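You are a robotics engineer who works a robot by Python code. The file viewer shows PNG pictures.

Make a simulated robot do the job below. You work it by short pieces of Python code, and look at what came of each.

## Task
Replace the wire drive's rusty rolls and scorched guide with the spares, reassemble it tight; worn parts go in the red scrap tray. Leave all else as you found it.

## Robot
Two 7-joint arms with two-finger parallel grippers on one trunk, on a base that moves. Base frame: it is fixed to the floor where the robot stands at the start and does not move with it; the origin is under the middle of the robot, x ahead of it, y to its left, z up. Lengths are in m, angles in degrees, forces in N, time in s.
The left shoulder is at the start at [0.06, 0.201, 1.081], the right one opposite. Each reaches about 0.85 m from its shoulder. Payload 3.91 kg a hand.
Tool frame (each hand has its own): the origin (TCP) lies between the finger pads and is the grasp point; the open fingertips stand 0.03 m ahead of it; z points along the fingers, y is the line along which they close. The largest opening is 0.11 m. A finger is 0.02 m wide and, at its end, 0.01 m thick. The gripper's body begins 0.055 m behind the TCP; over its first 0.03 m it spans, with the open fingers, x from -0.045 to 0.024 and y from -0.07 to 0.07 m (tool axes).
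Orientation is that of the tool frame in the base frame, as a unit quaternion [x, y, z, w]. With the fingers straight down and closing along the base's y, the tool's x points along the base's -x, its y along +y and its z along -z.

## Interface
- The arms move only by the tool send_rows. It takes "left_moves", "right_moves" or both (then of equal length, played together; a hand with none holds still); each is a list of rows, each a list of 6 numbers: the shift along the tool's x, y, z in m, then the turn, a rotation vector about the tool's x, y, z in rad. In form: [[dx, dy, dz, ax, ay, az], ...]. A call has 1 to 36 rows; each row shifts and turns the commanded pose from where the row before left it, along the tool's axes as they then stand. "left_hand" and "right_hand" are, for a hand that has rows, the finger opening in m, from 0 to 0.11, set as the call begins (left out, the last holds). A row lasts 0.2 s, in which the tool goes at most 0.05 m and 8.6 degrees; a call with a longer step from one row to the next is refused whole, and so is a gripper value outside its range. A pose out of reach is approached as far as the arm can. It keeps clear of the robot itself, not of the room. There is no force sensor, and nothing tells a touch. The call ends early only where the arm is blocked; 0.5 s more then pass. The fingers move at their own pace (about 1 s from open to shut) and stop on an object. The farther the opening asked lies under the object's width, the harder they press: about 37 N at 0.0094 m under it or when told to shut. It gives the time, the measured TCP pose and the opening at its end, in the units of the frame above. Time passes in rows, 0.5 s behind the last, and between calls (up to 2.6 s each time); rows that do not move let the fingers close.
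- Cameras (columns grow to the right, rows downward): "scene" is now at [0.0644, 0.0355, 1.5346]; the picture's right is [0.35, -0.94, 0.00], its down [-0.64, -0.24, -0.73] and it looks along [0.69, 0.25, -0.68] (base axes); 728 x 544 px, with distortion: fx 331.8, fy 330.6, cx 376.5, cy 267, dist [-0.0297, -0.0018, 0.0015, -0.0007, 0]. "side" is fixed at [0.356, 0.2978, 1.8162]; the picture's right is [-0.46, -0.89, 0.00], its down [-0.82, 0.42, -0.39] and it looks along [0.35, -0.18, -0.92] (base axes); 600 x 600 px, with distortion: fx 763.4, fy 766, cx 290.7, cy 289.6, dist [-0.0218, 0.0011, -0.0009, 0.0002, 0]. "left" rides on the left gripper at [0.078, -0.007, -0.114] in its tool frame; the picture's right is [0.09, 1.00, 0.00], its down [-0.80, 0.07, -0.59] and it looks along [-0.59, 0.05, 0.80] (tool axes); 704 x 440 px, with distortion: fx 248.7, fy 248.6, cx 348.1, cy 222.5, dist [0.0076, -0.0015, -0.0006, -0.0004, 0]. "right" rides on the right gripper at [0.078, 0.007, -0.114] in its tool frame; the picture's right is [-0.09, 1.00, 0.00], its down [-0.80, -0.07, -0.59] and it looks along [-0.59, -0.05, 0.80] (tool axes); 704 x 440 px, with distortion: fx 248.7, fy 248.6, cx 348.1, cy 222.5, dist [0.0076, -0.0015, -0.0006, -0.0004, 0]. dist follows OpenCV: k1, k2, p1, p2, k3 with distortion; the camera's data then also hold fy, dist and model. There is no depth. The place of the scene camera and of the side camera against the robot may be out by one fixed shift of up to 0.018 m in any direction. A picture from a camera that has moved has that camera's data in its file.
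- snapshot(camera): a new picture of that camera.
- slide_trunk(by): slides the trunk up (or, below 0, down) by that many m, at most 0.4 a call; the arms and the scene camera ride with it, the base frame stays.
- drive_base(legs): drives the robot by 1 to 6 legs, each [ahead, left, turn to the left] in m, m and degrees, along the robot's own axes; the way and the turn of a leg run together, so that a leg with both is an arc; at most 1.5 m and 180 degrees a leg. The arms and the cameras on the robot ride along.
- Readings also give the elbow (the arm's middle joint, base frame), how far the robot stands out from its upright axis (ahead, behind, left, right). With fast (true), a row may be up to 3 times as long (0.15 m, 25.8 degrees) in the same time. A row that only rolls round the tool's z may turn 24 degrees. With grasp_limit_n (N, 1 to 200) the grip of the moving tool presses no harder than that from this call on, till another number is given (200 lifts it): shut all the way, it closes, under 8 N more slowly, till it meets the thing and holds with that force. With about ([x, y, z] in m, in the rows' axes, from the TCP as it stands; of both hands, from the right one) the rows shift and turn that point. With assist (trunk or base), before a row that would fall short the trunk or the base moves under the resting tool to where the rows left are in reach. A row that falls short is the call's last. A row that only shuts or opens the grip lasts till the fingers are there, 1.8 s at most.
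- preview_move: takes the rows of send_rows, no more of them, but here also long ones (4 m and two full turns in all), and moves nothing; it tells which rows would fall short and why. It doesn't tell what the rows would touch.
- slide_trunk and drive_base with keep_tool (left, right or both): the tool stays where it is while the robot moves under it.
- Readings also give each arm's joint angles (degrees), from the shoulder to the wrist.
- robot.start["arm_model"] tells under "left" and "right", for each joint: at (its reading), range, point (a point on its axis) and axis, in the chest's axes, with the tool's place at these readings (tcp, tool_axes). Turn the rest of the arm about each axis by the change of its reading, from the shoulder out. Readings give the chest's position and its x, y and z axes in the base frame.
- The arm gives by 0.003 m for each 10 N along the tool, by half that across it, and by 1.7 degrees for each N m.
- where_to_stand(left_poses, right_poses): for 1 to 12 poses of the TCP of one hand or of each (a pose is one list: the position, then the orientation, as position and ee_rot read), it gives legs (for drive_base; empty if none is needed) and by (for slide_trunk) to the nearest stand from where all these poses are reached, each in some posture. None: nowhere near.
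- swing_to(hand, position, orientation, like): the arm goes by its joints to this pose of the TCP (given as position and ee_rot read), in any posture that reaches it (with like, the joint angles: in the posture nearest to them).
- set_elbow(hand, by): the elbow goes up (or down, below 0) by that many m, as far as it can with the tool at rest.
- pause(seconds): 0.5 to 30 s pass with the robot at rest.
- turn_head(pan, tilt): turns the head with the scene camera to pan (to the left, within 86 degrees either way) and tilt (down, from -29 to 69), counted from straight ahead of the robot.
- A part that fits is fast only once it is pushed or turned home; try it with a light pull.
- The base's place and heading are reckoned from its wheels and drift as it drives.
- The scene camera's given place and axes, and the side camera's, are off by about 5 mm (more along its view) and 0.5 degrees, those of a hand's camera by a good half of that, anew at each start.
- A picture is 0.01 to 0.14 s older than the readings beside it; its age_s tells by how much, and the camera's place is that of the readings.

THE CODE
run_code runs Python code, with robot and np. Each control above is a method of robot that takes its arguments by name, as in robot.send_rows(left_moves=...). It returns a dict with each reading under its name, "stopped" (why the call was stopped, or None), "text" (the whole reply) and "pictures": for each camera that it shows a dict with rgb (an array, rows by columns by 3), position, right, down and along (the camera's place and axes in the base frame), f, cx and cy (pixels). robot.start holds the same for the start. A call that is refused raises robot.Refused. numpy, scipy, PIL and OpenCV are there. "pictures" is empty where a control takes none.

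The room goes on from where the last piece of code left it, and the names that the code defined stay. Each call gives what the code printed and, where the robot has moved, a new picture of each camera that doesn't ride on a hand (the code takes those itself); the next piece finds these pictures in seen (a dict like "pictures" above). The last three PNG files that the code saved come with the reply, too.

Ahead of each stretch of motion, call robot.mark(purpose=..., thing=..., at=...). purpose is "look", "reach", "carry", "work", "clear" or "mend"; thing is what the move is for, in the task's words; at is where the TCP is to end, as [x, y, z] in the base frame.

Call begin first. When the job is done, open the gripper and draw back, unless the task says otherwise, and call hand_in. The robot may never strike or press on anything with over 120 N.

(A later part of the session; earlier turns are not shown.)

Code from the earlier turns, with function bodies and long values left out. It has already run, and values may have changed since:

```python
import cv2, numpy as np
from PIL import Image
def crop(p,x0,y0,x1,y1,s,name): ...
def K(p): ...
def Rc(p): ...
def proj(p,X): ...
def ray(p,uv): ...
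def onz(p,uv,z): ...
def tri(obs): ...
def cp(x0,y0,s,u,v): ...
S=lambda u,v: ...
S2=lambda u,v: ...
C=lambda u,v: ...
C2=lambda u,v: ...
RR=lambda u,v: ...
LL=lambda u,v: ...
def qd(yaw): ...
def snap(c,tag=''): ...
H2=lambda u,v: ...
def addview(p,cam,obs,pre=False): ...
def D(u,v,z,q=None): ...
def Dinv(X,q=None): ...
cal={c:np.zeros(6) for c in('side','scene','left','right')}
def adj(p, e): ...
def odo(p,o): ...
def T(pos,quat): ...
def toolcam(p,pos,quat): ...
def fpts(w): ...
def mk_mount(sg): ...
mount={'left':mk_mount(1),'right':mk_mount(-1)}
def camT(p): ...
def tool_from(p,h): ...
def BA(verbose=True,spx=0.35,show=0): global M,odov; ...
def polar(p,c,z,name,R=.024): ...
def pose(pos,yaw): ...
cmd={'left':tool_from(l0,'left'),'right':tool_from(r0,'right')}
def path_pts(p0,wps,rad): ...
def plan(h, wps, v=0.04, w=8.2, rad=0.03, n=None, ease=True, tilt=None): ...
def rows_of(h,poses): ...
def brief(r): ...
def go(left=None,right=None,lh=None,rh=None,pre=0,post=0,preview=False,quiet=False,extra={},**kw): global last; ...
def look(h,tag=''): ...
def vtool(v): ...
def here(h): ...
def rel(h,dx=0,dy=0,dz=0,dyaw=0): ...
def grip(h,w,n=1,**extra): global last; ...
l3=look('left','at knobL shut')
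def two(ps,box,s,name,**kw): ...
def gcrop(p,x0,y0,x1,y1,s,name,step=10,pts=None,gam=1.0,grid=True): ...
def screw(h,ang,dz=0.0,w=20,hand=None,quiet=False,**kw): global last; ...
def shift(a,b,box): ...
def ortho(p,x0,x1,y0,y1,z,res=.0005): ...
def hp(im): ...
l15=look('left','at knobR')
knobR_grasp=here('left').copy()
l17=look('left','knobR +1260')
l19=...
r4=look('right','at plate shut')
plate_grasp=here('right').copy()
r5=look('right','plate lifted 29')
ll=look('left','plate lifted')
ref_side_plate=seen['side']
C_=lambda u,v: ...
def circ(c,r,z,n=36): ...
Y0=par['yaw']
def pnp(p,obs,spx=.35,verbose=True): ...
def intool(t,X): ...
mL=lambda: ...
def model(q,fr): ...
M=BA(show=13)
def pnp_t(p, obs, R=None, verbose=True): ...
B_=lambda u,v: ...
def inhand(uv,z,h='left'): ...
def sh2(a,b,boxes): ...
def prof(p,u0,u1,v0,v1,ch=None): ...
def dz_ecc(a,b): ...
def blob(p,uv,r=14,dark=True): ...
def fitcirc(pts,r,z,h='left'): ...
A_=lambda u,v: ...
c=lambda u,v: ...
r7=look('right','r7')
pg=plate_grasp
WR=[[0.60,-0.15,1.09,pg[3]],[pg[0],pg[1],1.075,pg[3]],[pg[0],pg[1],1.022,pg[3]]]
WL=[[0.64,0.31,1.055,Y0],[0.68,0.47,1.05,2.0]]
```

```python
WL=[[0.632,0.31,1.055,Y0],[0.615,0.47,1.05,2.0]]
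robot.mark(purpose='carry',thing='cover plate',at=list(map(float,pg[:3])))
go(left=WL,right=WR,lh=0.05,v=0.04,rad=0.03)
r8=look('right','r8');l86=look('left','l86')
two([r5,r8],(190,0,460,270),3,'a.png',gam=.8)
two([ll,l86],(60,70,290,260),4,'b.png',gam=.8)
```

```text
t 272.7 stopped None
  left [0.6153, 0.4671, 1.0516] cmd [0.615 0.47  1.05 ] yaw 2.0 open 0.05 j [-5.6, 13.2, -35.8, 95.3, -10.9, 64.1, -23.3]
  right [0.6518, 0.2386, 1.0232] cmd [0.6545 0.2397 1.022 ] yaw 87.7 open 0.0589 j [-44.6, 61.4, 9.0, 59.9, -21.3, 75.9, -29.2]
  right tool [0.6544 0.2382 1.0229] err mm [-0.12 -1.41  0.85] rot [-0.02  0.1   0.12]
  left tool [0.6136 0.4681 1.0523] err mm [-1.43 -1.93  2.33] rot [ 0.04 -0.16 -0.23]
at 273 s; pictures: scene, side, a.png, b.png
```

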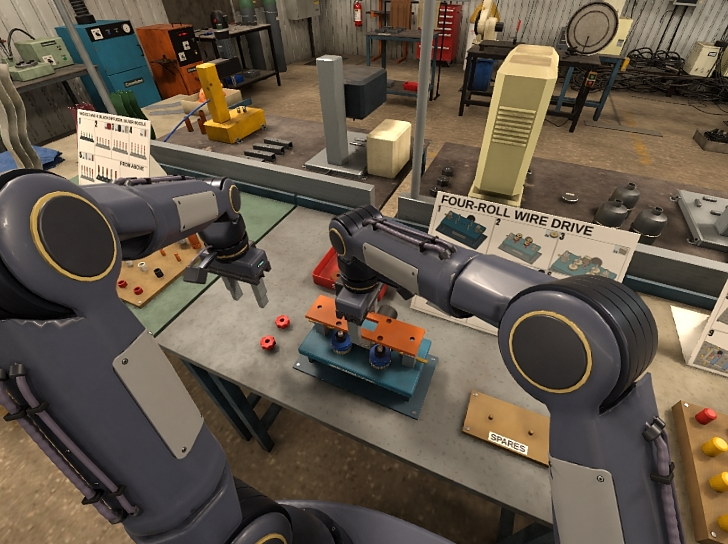

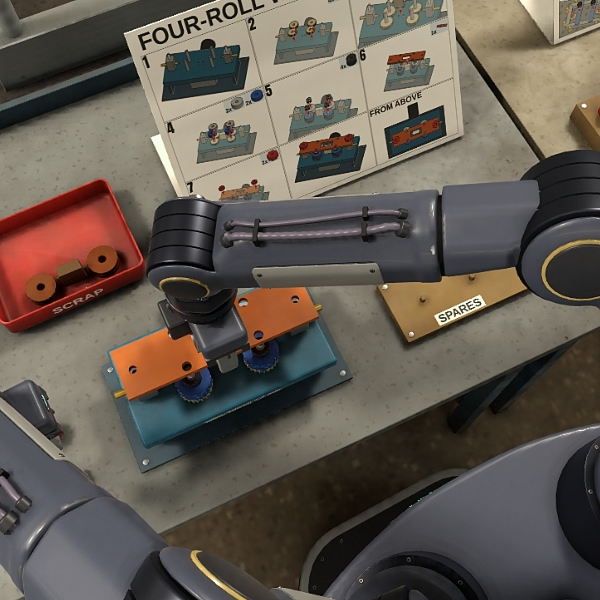

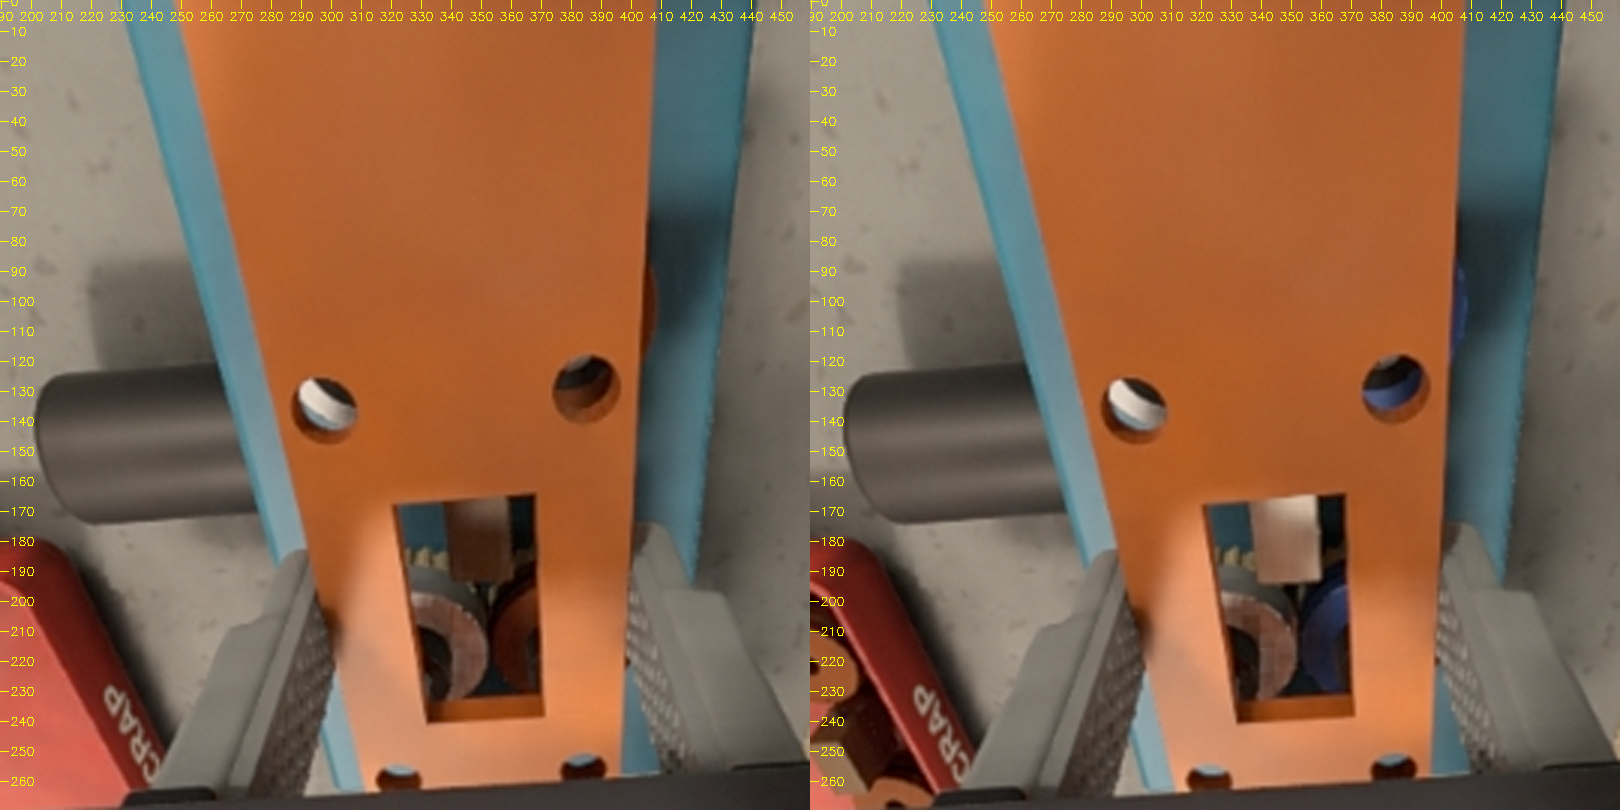

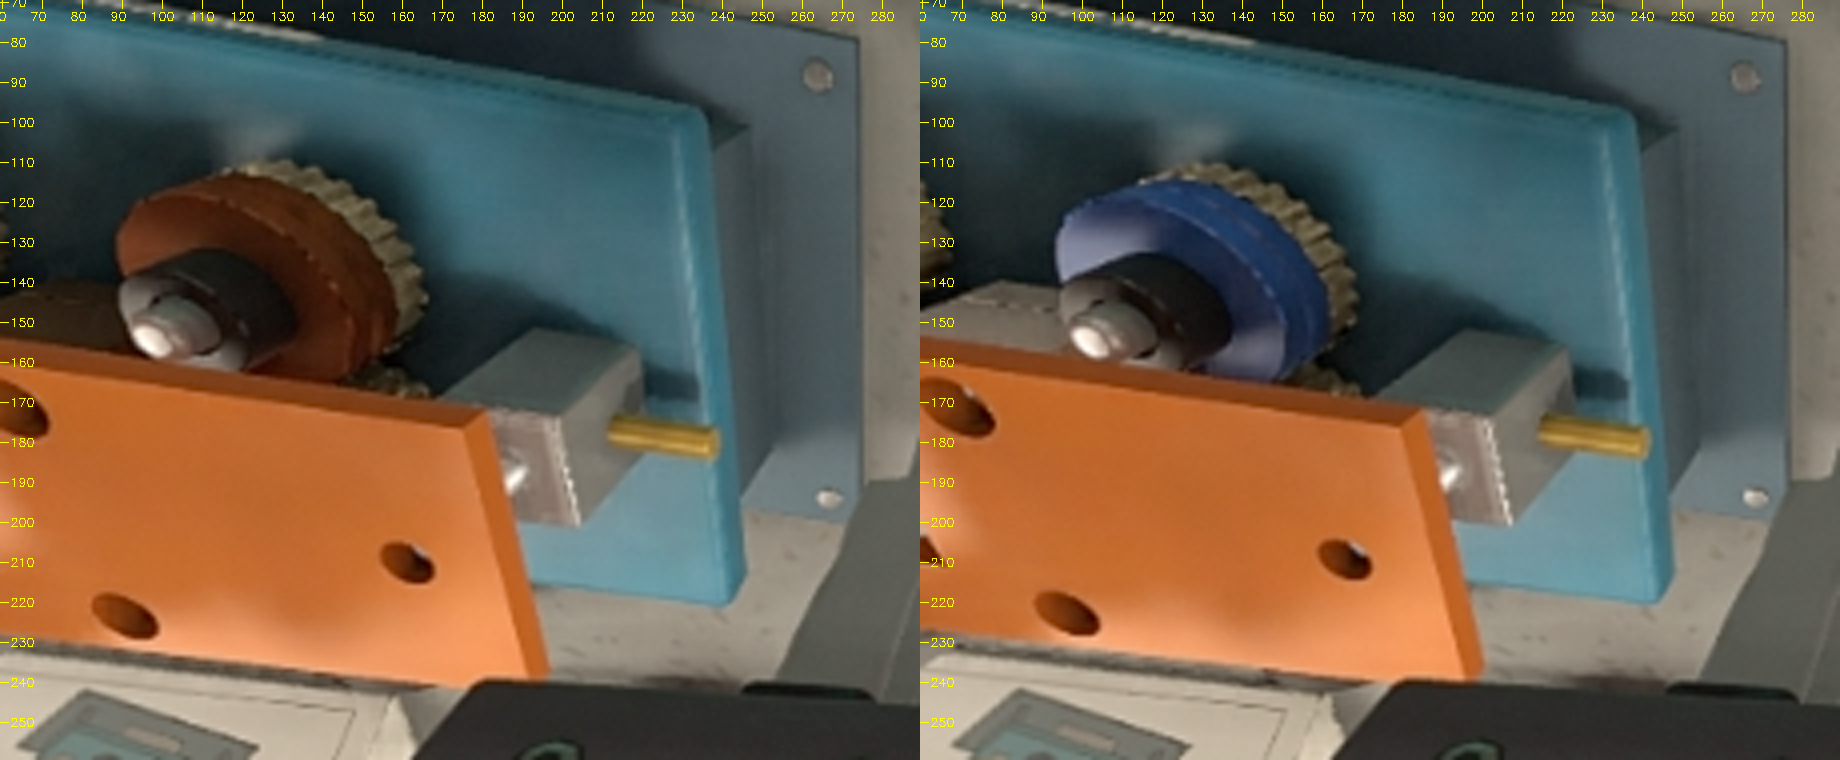

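```python
sdp=seen['side']
print('side',sh2(ref_side_plate,sdp,[(118,355,150,390),(280,288,312,315),(248,322,270,345),(135,450,160,475),(335,365,356,385)]))
print('right',sh2(r5,r8,[(195,110,250,180),(0,20,160,140),(440,20,500,120),(205,10,230,60),(324,195,350,230),(425,90,470,170)]))
print('left',sh2(ll,l86,[(150,200,175,222),(195,160,240,200),(250,75,280,100),(255,185,275,200),(90,215,115,232)]))
two([ref_side_plate,sdp],(100,280,340,410),4,'a.png',gam=.8)
# plate holes in the tool frame (from the seated picture), and studs in the tool frame now
t4=r4['tool'];print(t4[:3,3],r8['tool'][:3,3],r5['tool'][:3,3])
```

```text
side [[-0.14000000059604645, 0.23000000417232513, 1.0], [-0.30000001192092896, 0.1599999964237213, 0.9900000095367432], [-0.27000001072883606, 0.14000000059604645, 0.9900000095367432], [-0.019999999552965164, 0.019999999552965164, 1.0], [-0.019999999552965164, 0.019999999552965164, 1.0]]
right [[-0.5199999809265137, -0.15000000596046448, 1.0], [-0.6600000262260437, -0.2199999988079071, 1.0], [-0.15000000596046448, -0.17000000178813934, 1.0], [-0.5, -0.20999999344348907, 0.9800000190734863], [-0.10000000149011612, -0.14000000059604645, 1.0], [-0.27000001072883606, -0.10999999940395355, 1.0]]
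left [[4.309999942779541, -0.7900000214576721, 1.0], [2.6700000762939453, -0.14000000059604645, 0.9900000095367432], [1.8600000143051147, 0.5400000214576721, 0.9800000190734863], [1.440000057220459, -0.30000001192092896, 0.9900000095367432], [5.360000133514404, -0.9100000262260437, 1.0]]
[0.654  0.237  0.9951] [0.6544 0.2382 1.0229] [0.6542 0.2387 1.023 ]
at 273 s; pictures: a.png
```

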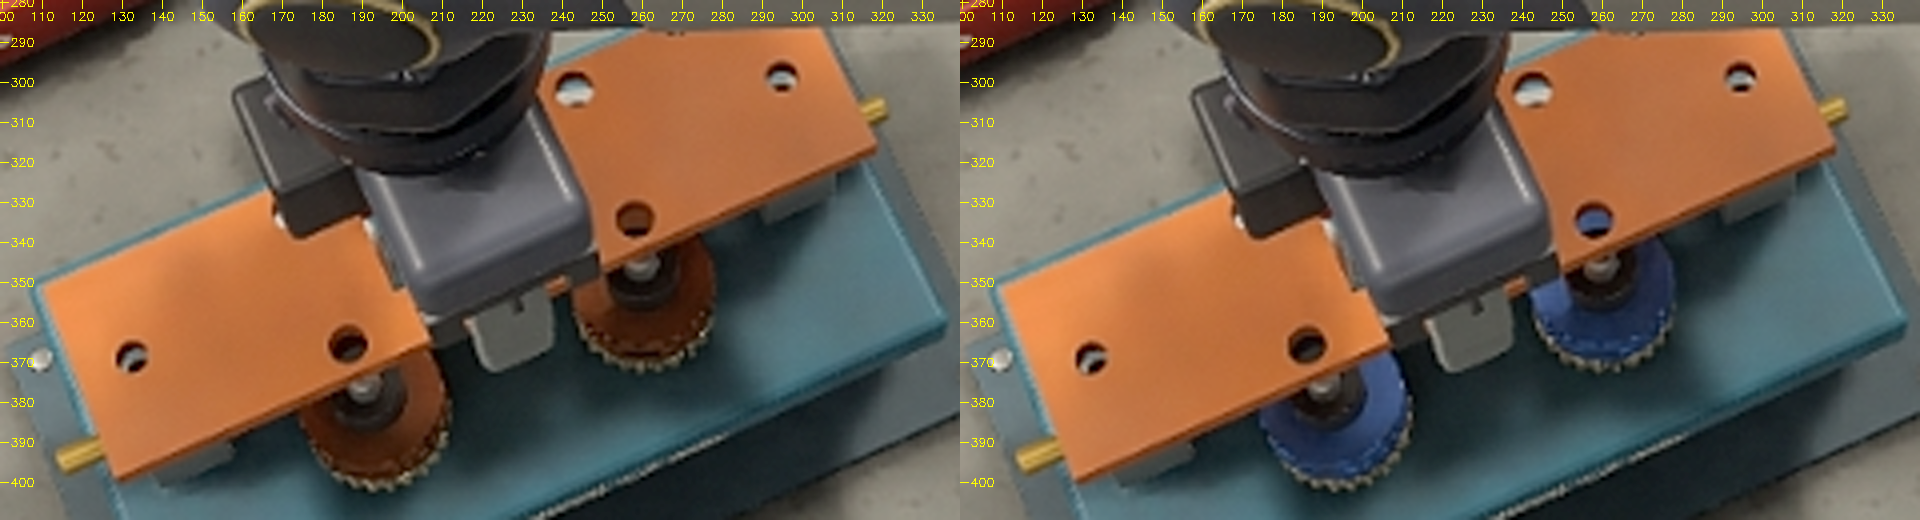

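```python
w1=rel('right',0,-0.0003,-0.002);w2=w1.copy();w2[2]=1.005
go(right=[w1,w2],v=0.005,rad=0.0005)
r9=look('right','r9');l87=look('left','l87')
two([r9,r4],(270,85,420,270),5,'a.png',gam=.8)
gcrop(l87,60,70,290,260,4,'b.png',gam=.8)
```

```text
t 273.9 stopped None
  left [0.6169, 0.4683, 1.0515] cmd [0.615 0.47  1.05 ] yaw 2.0 open 0.05 j [-5.5, 13.3, -35.8, 95.2, -10.8, 64.2, -23.4]
  right [0.6543, 0.2395, 1.0048] cmd [0.6545 0.2394 1.005 ] yaw 87.7 open 0.0589 j [-44.3, 62.5, 8.8, 61.1, -21.6, 73.7, -29.0]
  right tool [0.6541 0.2381 1.0051] err mm [-0.44 -1.24  0.08] rot [-0.23  0.04  0.01]
  left tool [0.6153 0.4687 1.0513] err mm [ 0.29 -1.3   1.35] rot [ 0.01 -0.11 -0.39]
at 274 s; pictures: scene, side, a.png, b.png
```

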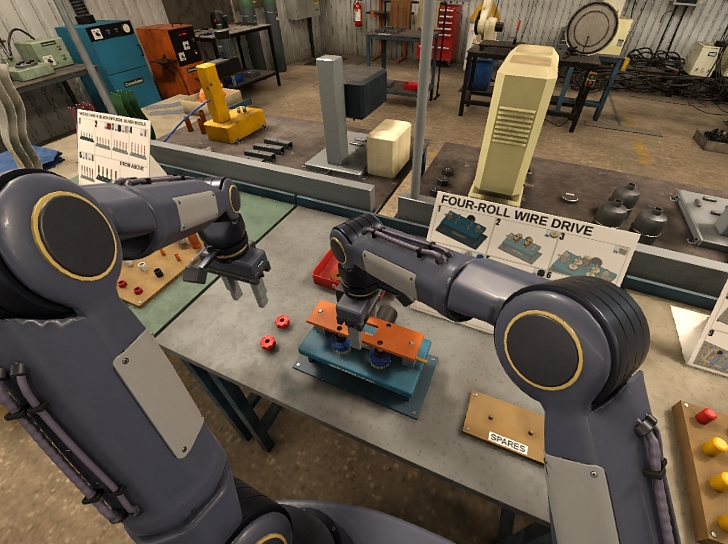

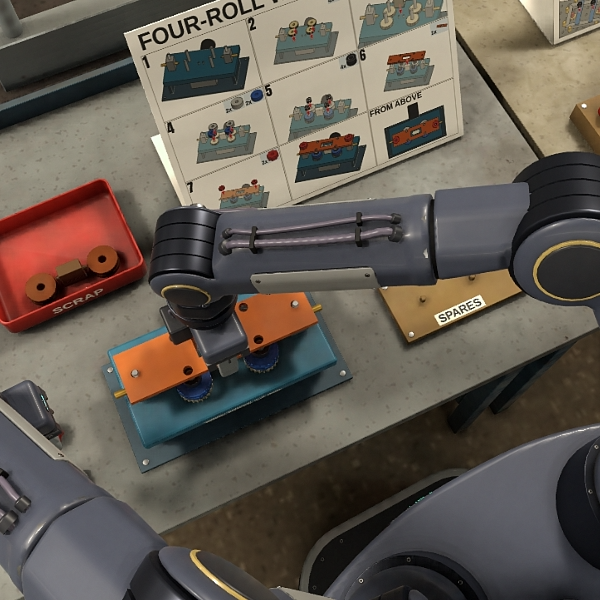

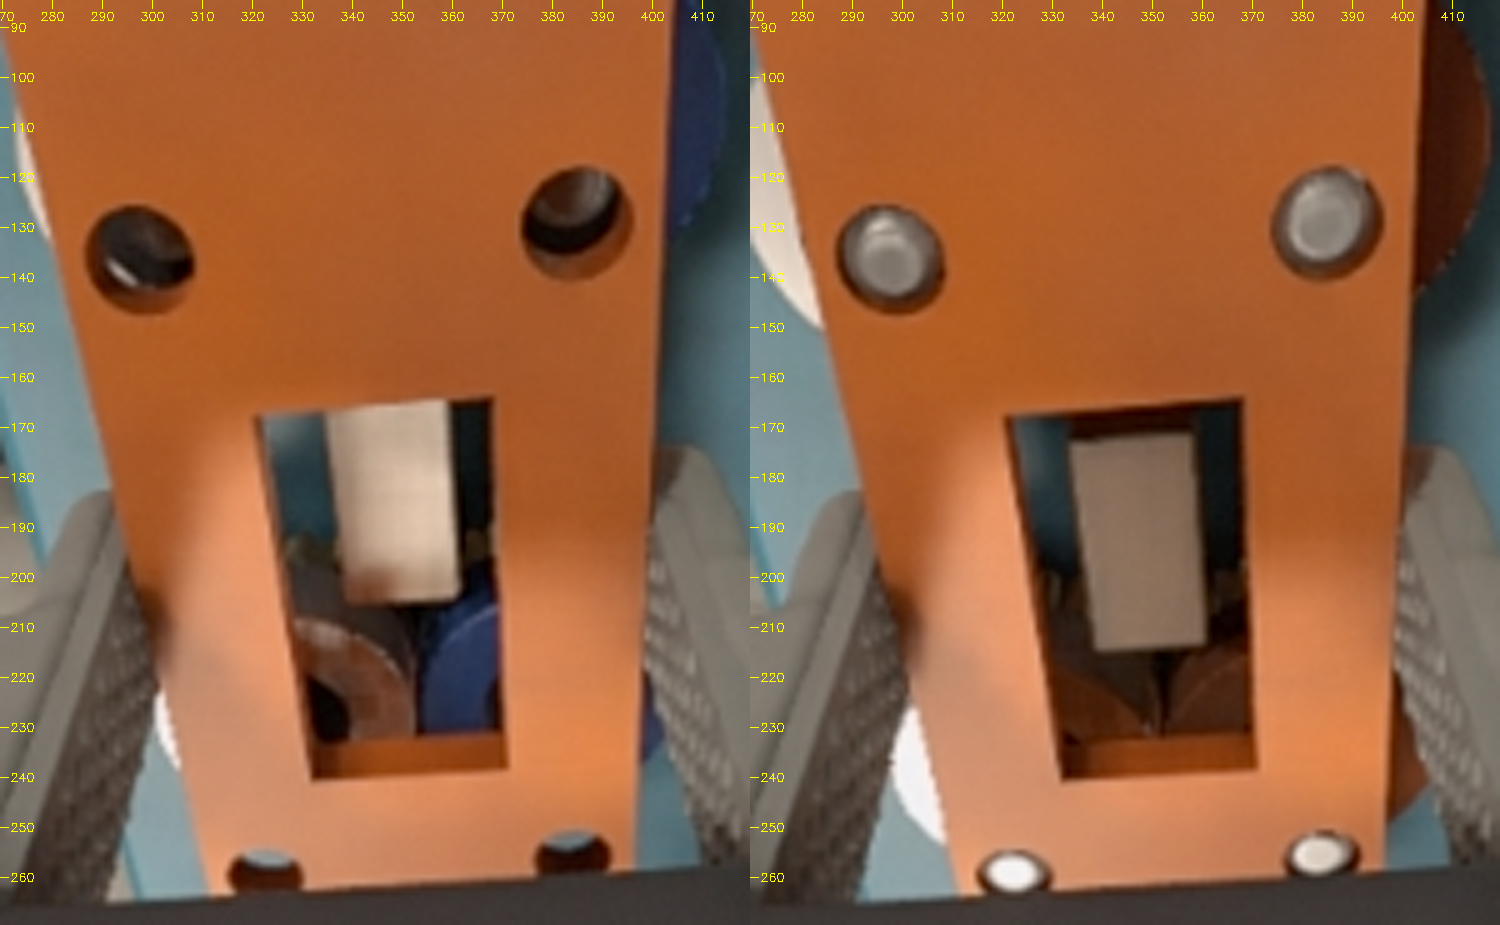

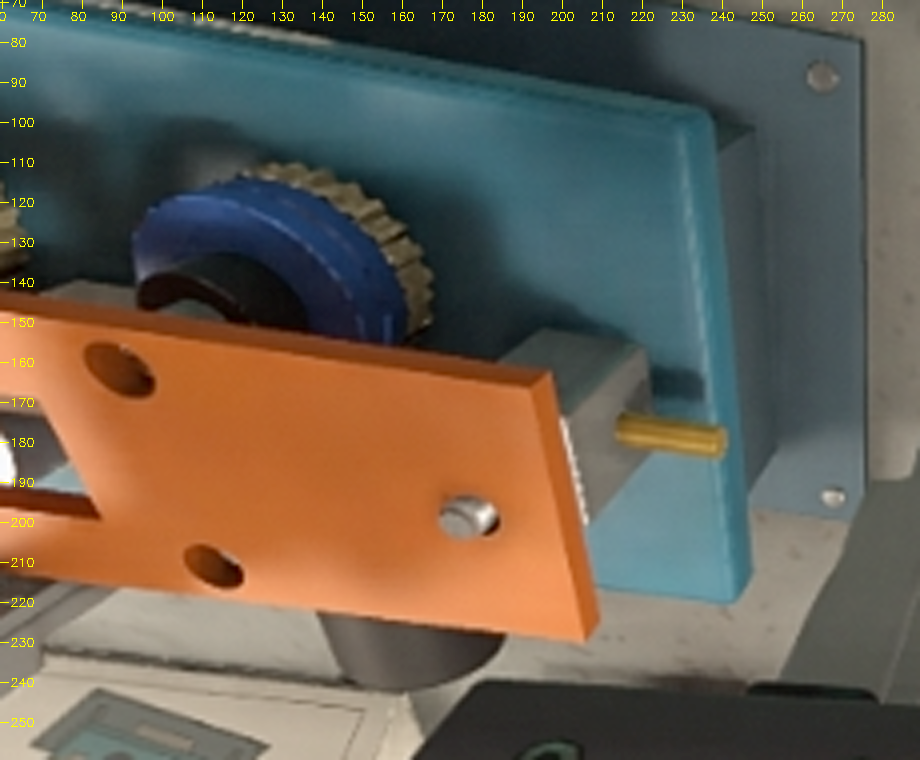

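```python
w=here('right');w[2]=0.989
go(right=[w],v=0.005)
r10=look('right','r10');l88=look('left','l88')
two([r10,r4],(270,85,420,270),5,'a.png',gam=.8)
gcrop(l88,60,70,290,260,4,'b.png',gam=.8)
print(sh2(r4,r10,[(195,120,240,190),(440,20,500,120),(425,90,470,170),(290,128,306,144),(377,121,393,137)]))
```

```text
t 275.1 stopped None
  left [0.6165, 0.4682, 1.0515] cmd [0.615 0.47  1.05 ] yaw 2.0 open 0.05 j [-5.5, 13.3, -35.8, 95.2, -10.7, 64.1, -23.5]
  right [0.6535, 0.2386, 0.9941] cmd [0.6545 0.2394 0.989 ] yaw 87.7 open 0.0589 j [-44.0, 63.3, 8.6, 61.8, -21.8, 72.2, -28.8]
  right tool [0.6533 0.2377 0.995 ] err mm [-1.26 -1.68  5.98] rot [-0.15  0.13  0.04]
  left tool [0.6149 0.4687 1.0514] err mm [-0.09 -1.3   1.37] rot [ 0.01 -0.12 -0.39]
[[0.6000000238418579, -0.49000000953674316, 1.0], [1.0399999618530273, -0.44999998807907104, 1.0], [0.7900000214576721, -0.41999998688697815, 1.0], [1.0, -0.8700000047683716, 0.9800000190734863], [1.2899999618530273, -1.4600000381469727, 0.9700000286102295]]
at 275 s; pictures: scene, side, a.png, b.png
```

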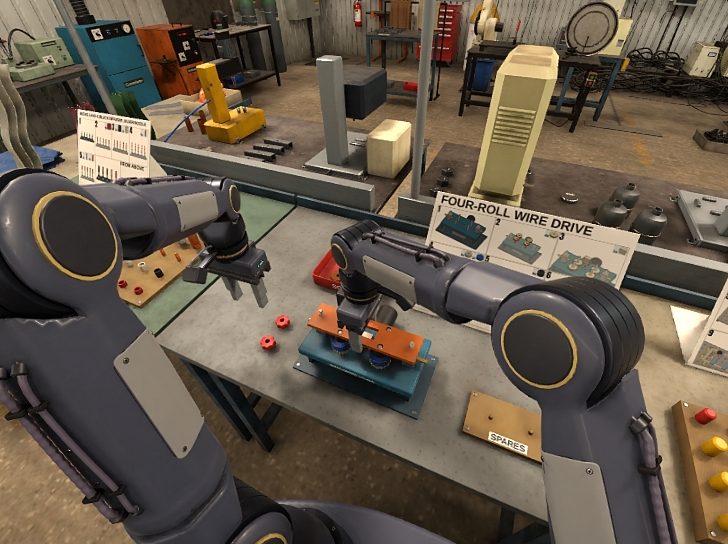

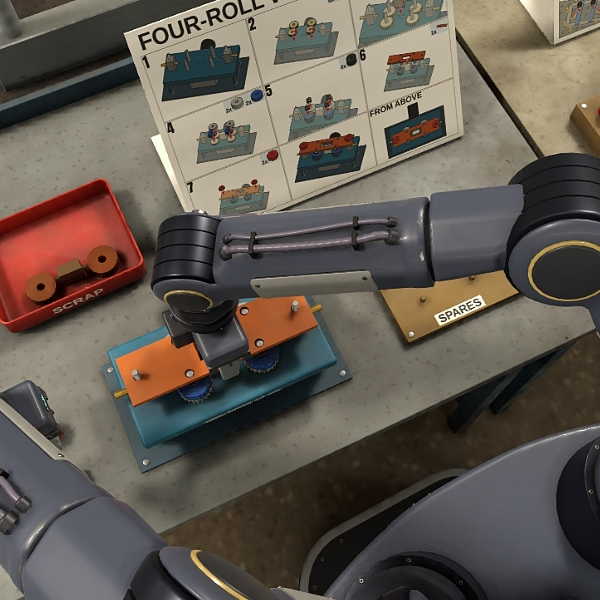

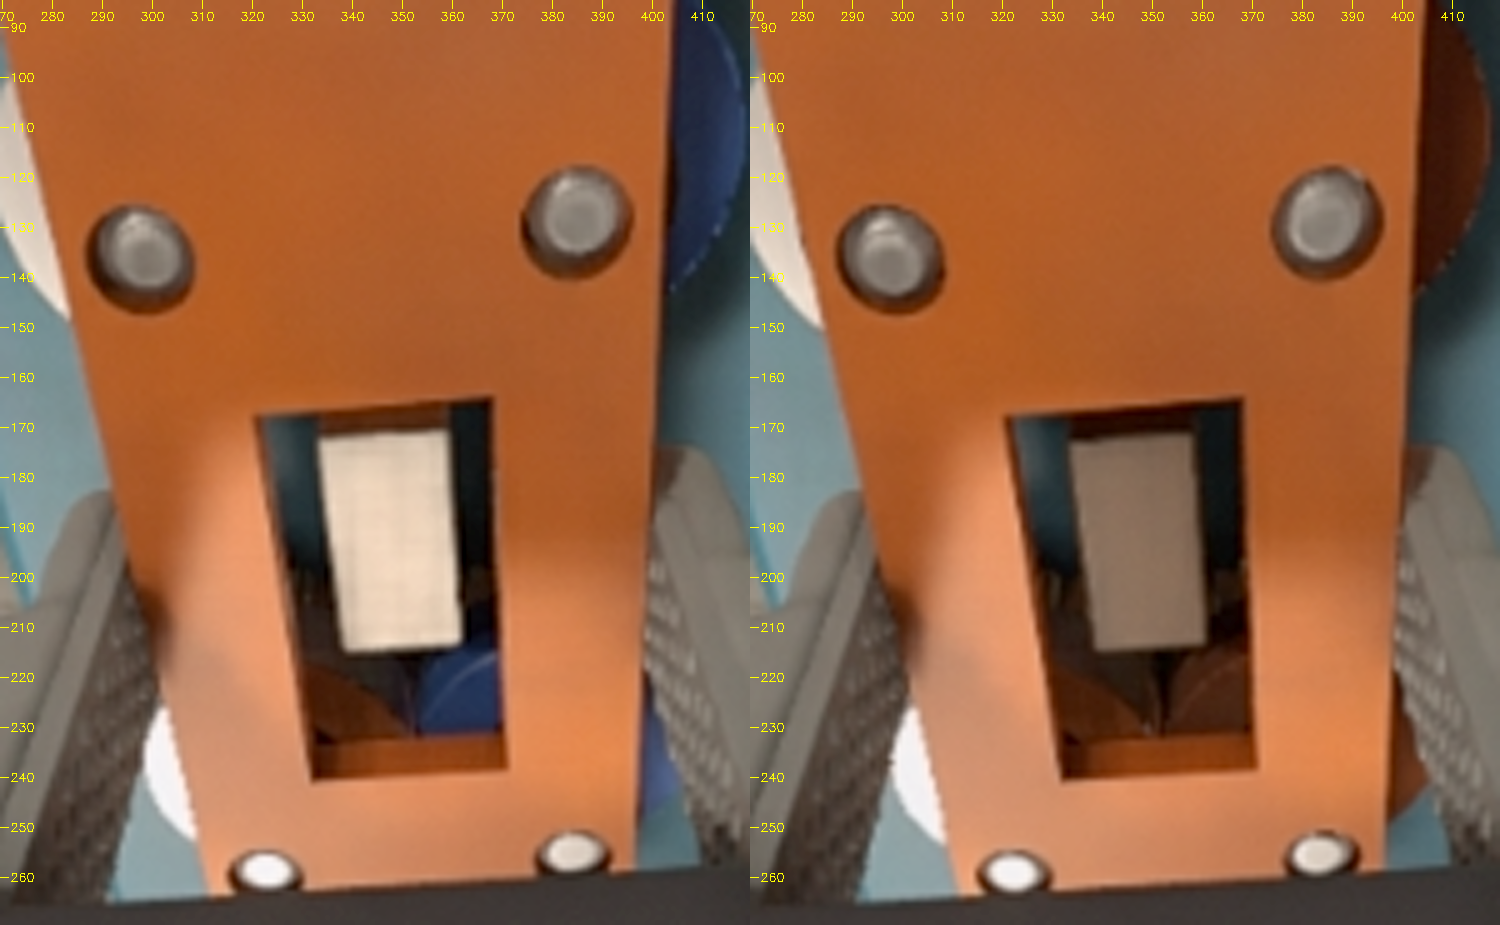

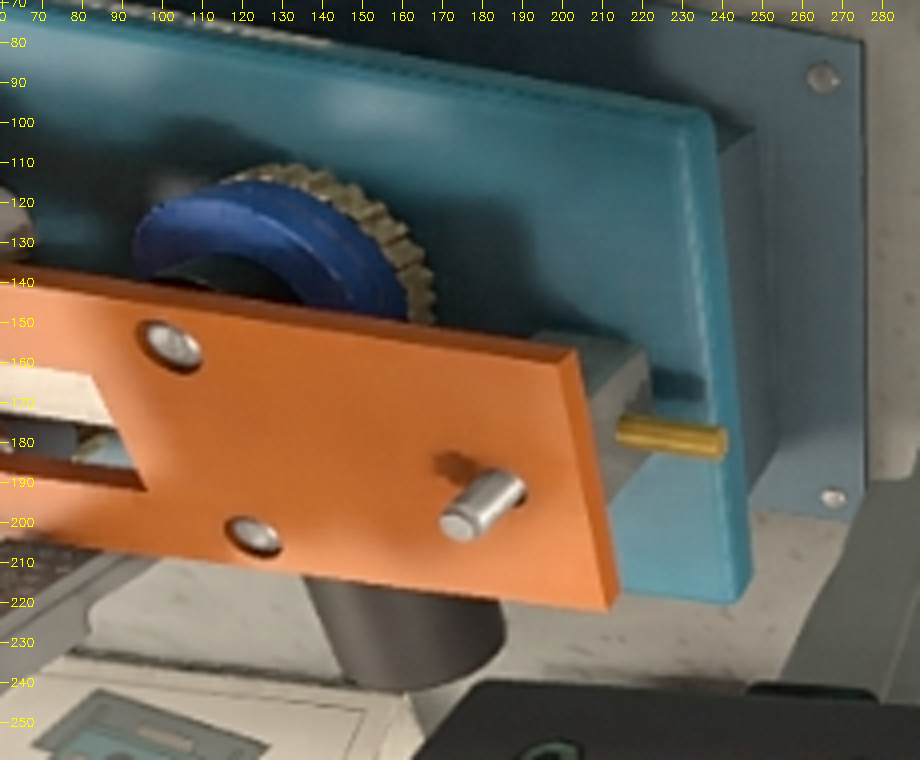

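```python
robot.mark(purpose='clear',thing='cover plate',at=[0.55,-0.25,1.11])
go(right=[rel('right',0,0,0.0045)],quiet=True)
grip('right',0.085)
h=here('right')
go(right=[[h[0],h[1],1.07,h[3]],[0.62,0.10,1.10,h[3]],[0.55,-0.25,1.11,h[3]]],v=0.04,rad=0.025,quiet=True)
robot.mark(purpose='reach',thing='right knob',at=[0.615,0.47,0.891])
go(left=[[0.615,0.47,0.918,2.0]],v=0.035)
l89=look('left','l89')
gcrop(l89,270,110,430,260,5,'a.png')
sdp=snap('side','plate_back');gcrop(sdp,100,260,360,460,4,'b.png')
```

```text
t 276.3 stopped None
  left [0.6168, 0.4683, 1.0515] cmd [0.615 0.47  1.05 ] yaw 2.0 open 0.05 j [-5.5, 13.3, -35.8, 95.2, -10.8, 64.2, -23.4]
  right [0.6525, 0.2391, 0.9944] cmd [0.6545 0.2394 0.9935] yaw 87.7 open 0.085 j [-44.0, 63.3, 8.6, 61.9, -21.8, 72.2, -28.8]
t 282.9 stopped None
  left [0.6167, 0.4693, 0.919] cmd [0.615 0.47  0.918] yaw 2.0 open 0.05 j [5.8, 27.7, -32.5, 102.8, -3.1, 41.7, -30.1]
  right [0.5478, -0.2492, 1.1102] cmd [ 0.55 -0.25  1.11] yaw 87.7 open 0.085 j [-7.1, -6.3, -6.9, 112.1, -21.6, 75.2, -81.6]
  left tool [0.616  0.4686 0.9184] err mm [ 0.98 -1.45  0.37] rot [ 0.05 -0.12 -0.19]
at 283 s; pictures: scene, side, a.png, b.png
```

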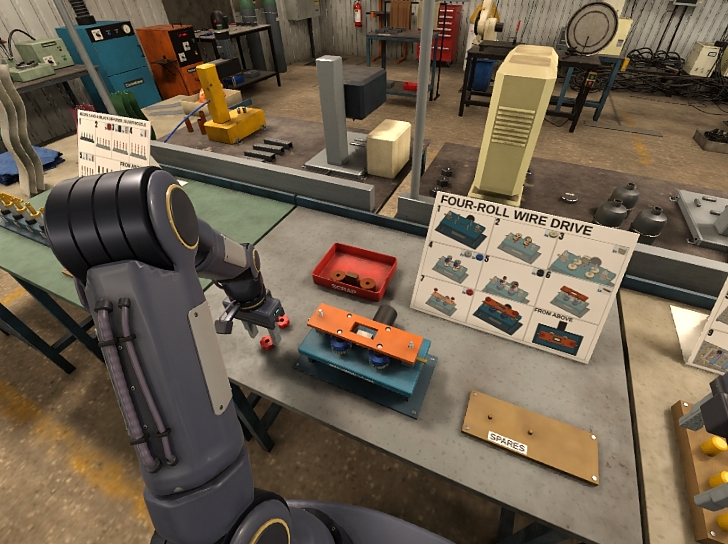

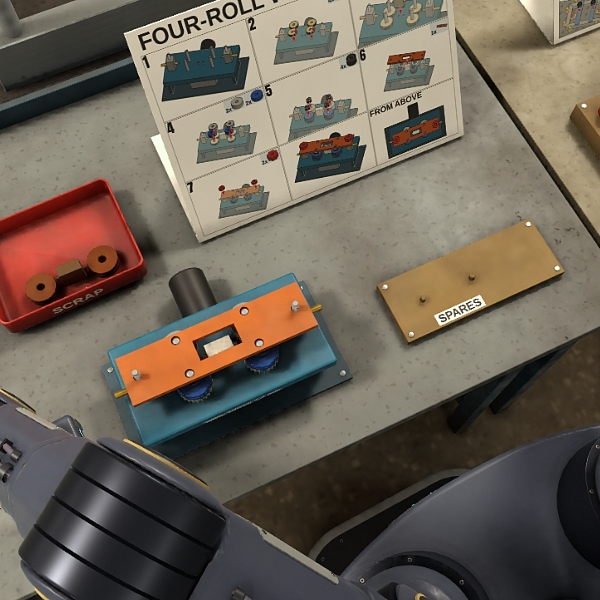

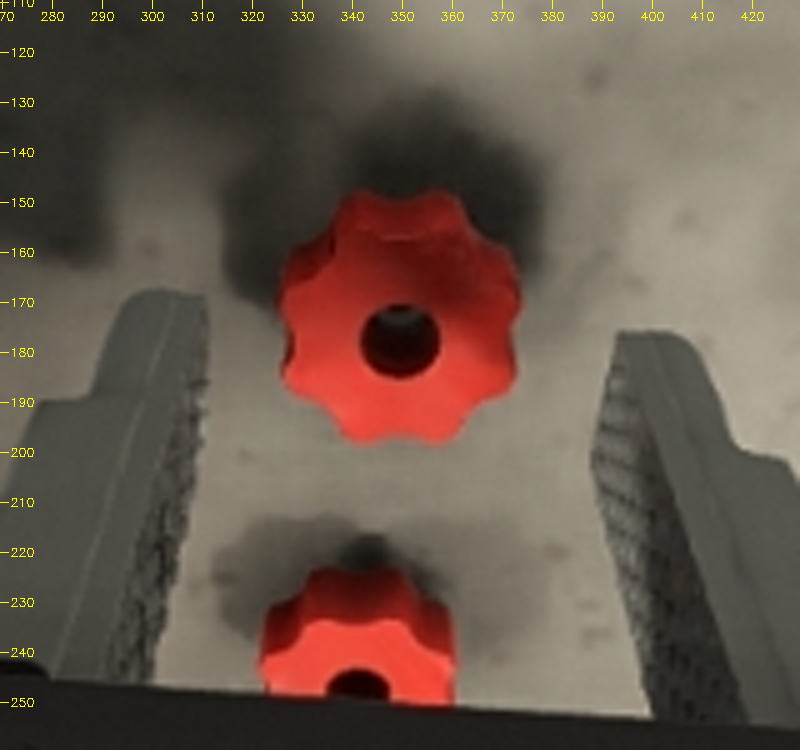

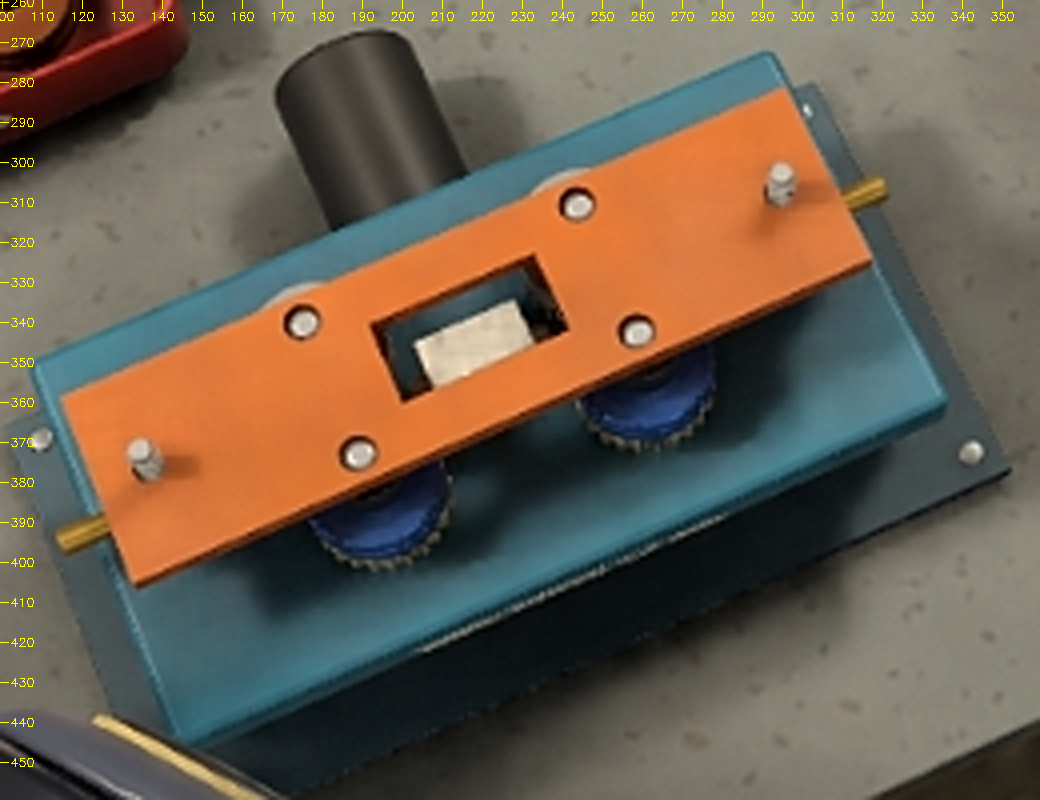

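```python
def knob_fit(p,uv,z,h='left'):
    # rectify the knob's top in the tool frame, fit the dark bore and the phase of the 8 lobes
    m=adj(mount[h],cal[h]);c0=inhand(uv,z);g=np.arange(-220,221)*1e-4
    Xg,Yg=np.meshgrid(g,g,indexing='ij')
    Pn=np.stack([c0[0]+Xg.ravel(),c0[1]+Yg.ravel(),np.full(Xg.size,z)],1);U=proj(m,Pn).astype(np.float32)
    im=cv2.remap(p['rgb'],U[:,0].reshape(Xg.shape),U[:,1].reshape(Xg.shape),cv2.INTER_CUBIC)
    return c0,im
c0,im=knob_fit(l89,(349.4,177.6),0.0408);print(c0)
c1,im1=knob_fit(l15,(351.3,200.4),0.013);print(c1)
c2,im2=knob_fit(l19,(351.3,200.4),0.013)
out=np.hstack([im,im1,im2])
for k in range(3):
    cv2.line(out,(220+441*k,0),(220+441*k,440),(0,255,0),1);cv2.line(out,(441*k,220),(441*k+440,220),(0,255,0),1)
Image.fromarray(out).save('a.png')
two([l3,l15,l19],(300,150,400,250),6,'b.png')
for n in ['l2','l3','l12','l13','l14','l15','l16','l17','l18','l19','l19b']:
    p=globals()[n];print(n,p['cmd'][:3,3].round(4),p['tool'][:3,3].round(4),np.degrees(np.arctan2(-p['cmd'][1,0],-p['cmd'][0,0])).round(1))
```

```text
[ 0.0007 -0.0011  0.0408]
[-0.     -0.0002  0.013 ]
l2 [0.6572 0.3366 1.0142] [0.6573 0.3351 1.0142] -155.5
l3 [0.6572 0.3366 1.0142] [0.6579 0.3361 1.015 ] -155.5
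l12 [0.6572 0.3366 1.0286] [0.6569 0.335  1.0298] 159.5
l13 [0.68   0.47   0.8895] [0.679  0.4682 0.8923] 2.0
l14 [0.6486 0.1413 1.06  ] [0.6496 0.1381 1.0591] 159.5
l15 [0.6477 0.142  1.0142] [0.6487 0.1409 1.0137] 159.5
l16 [0.6477 0.142  1.0153] [0.6491 0.1402 1.015 ] 114.5
l17 [0.6477 0.142  1.0186] [0.6486 0.14   1.0195] 114.5
l18 [0.6477 0.142  1.0226] [0.6489 0.1402 1.022 ] 2.0
l19 [0.615 0.47  0.891] [0.6158 0.4677 0.8928] 2.0
l19b [0.6477 0.142  1.0286] [0.6472 0.14   1.0263] 10.0
at 283 s; pictures: a.png, b.png
```

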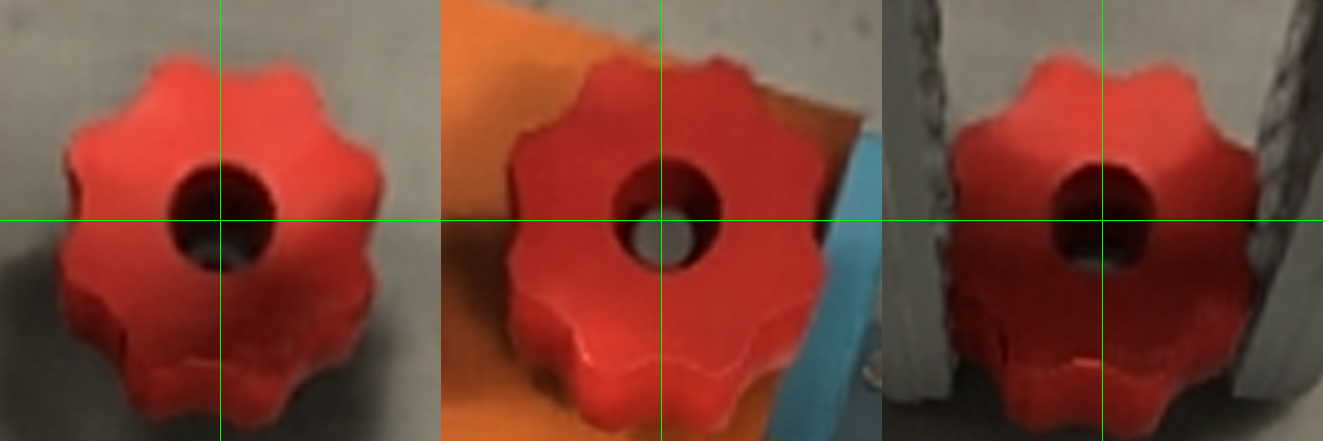

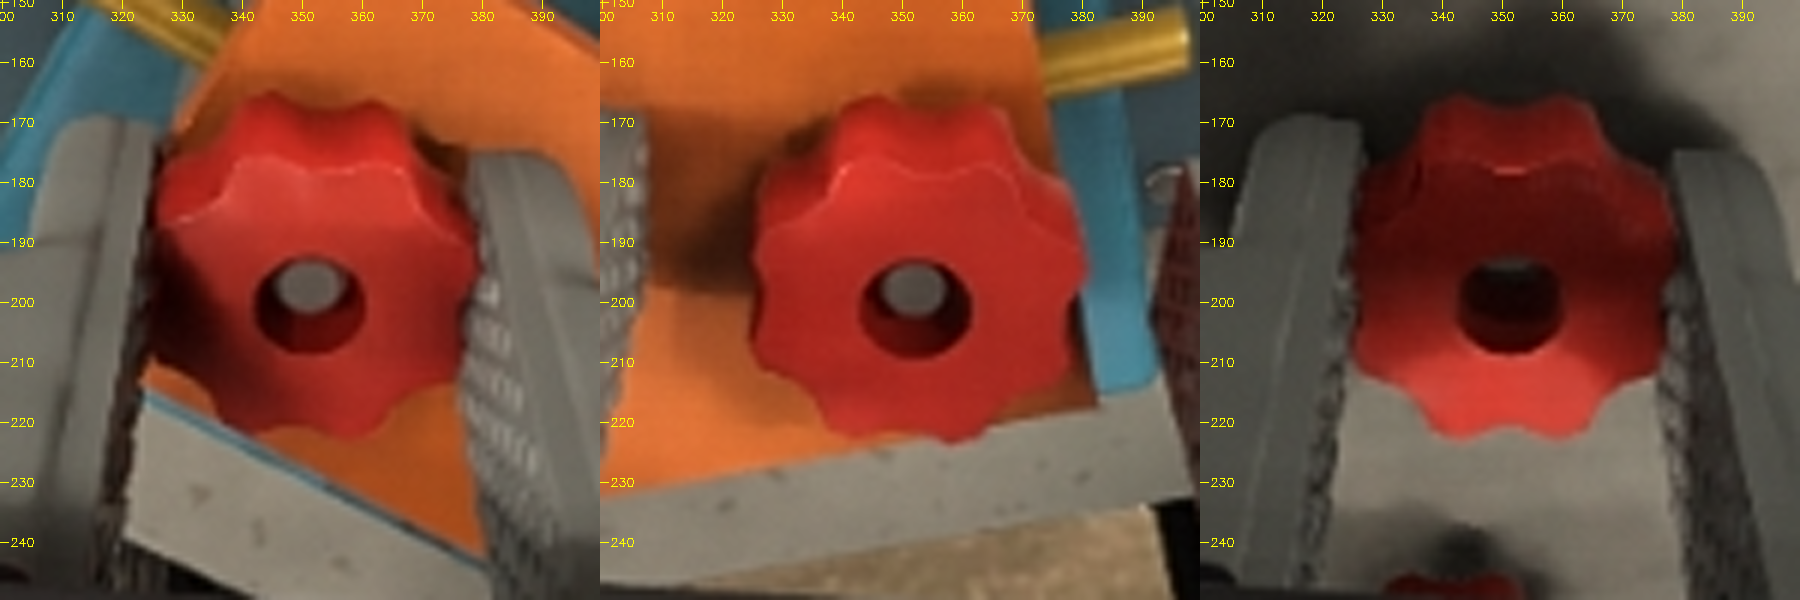

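```python
d=cmd['left'][:3,:3]@np.r_[0.0004,-0.0007,0]
w=rel('left',d[0],d[1],0,4.0);w[2]=0.891
go(left=[w],v=0.015,quiet=True)
grip('left',0.0)
l90=look('left','l90')
c,im=knob_fit(l90,(351.3,200.4),0.013)
out=np.hstack([im,im2])
for k in range(2):
    cv2.line(out,(220+441*k,0),(220+441*k,440),(0,255,0),1);cv2.line(out,(441*k,220),(441*k+440,220),(0,255,0),1)
Image.fromarray(out).save('a.png')
h0=here('left');tg=knobR_grasp[:2]
WK=[[h0[0],h0[1],1.00,h0[3]+8],[h0[0]+.004,h0[1]-.05,1.065,h0[3]+28],[tg[0],tg[1],1.068,110],[tg[0],tg[1],1.037,114.5]]
go(left=WK,v=0.04,rad=0.022,preview=True);print(len(plan('left',WK,rad=0.022)[0]),knobR_grasp)
```

```text
t 285.3 stopped None
  left [0.6157, 0.4677, 0.893] cmd [0.6146 0.4693 0.891 ] yaw 6.0 open 0.0306 j [7.4, 31.2, -32.1, 103.4, -0.8, 37.6, -27.7]
  right [0.5477, -0.2492, 1.1102] cmd [ 0.55 -0.25  1.11] yaw 87.7 open 0.085 j [-7.1, -6.3, -6.9, 112.1, -21.6, 75.2, -81.6]
  left tool [0.6163 0.4667 0.8924] err mm [ 1.69 -2.58  1.35] rot [ 0.15 -0.16 -0.21]
every row is in reach
17 [   0.6477    0.142     1.0142 -200.5   ]
at 285 s; pictures: scene, side, a.png
```

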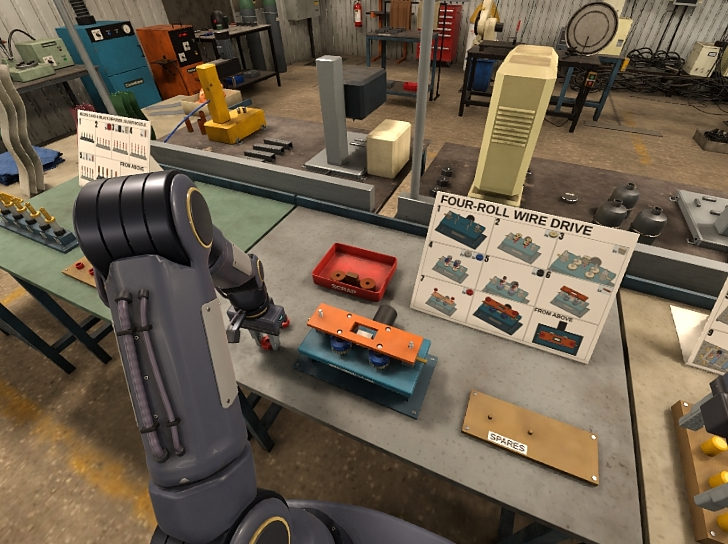

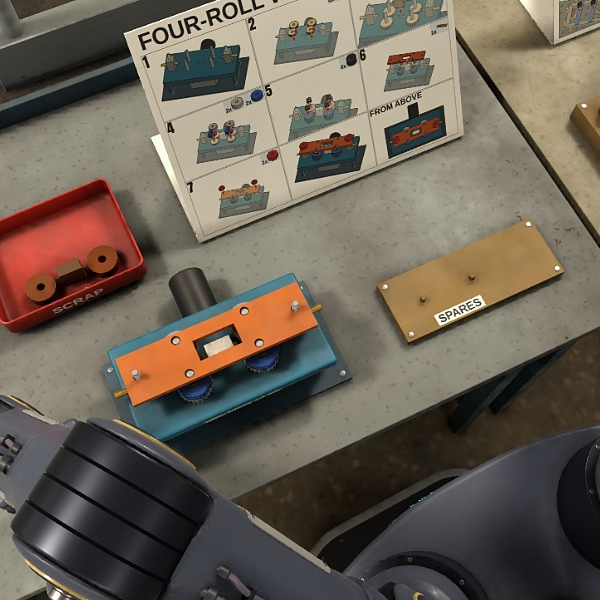

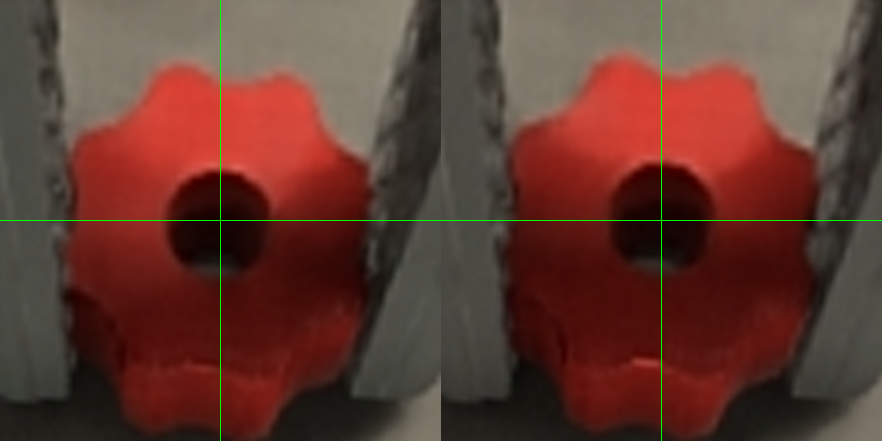

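```python
robot.mark(purpose='carry',thing='right knob',at=[float(tg[0]),float(tg[1]),1.019])
go(left=WK,v=0.04,rad=0.022)
l91=look('left','l91')
ks=['pFL','pFR','pBL','pBR','plFR','plBR','wFL','wFR','wBL','wBR','studR','studL','boltFR','boltBR']
pp=proj(l91['pc'],[M[k] for k in ks]);print(dict(zip(ks,pp.round(1).tolist())))
gcrop(l91,170,0,570,270,4,'a.png',pts=pp,gam=.8)
l17['pc']=adj(l17,cal['left']) if 'pc' not in l17 else l17['pc']
gcrop(l17,170,0,570,270,4,'b.png',pts=proj(l17['pc'],[M[k] for k in ks]),gam=.8)
```

```text
t 289.7 stopped None
  left [0.6486, 0.1412, 1.0398] cmd [0.6477 0.142  1.037 ] yaw 114.5 open 0.0306 j [-55.0, 31.6, -44.1, 101.5, 2.3, 59.8, 127.4]
  right [0.5474, -0.2519, 1.1109] cmd [ 0.55 -0.25  1.11] yaw 87.7 open 0.085 j [-7.1, -6.3, -6.9, 112.0, -21.5, 75.3, -81.6]
  left tool [0.6484 0.1411 1.0385] err mm [ 0.65 -0.94  1.53] rot [-0.1  -0.08 -0.23]
{'pFL': [295.6, 285.9], 'pFR': [338.2, 230.2], 'pBL': [255.4, 270.8], 'pBR': [292.2, 208.0], 'plFR': [398.0, 169.3], 'plBR': [326.2, 124.1], 'wFL': [295.0, 273.2], 'wFR': [319.8, 239.1], 'wBL': [270.5, 263.6], 'wBR': [293.2, 227.0], 'studR': [351.7, 176.9], 'studL': [252.6, 320.0], 'boltFR': [417.5, 125.7], 'boltBR': [312.4, 49.5]}
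at 290 s; pictures: scene, side, a.png, b.png
```

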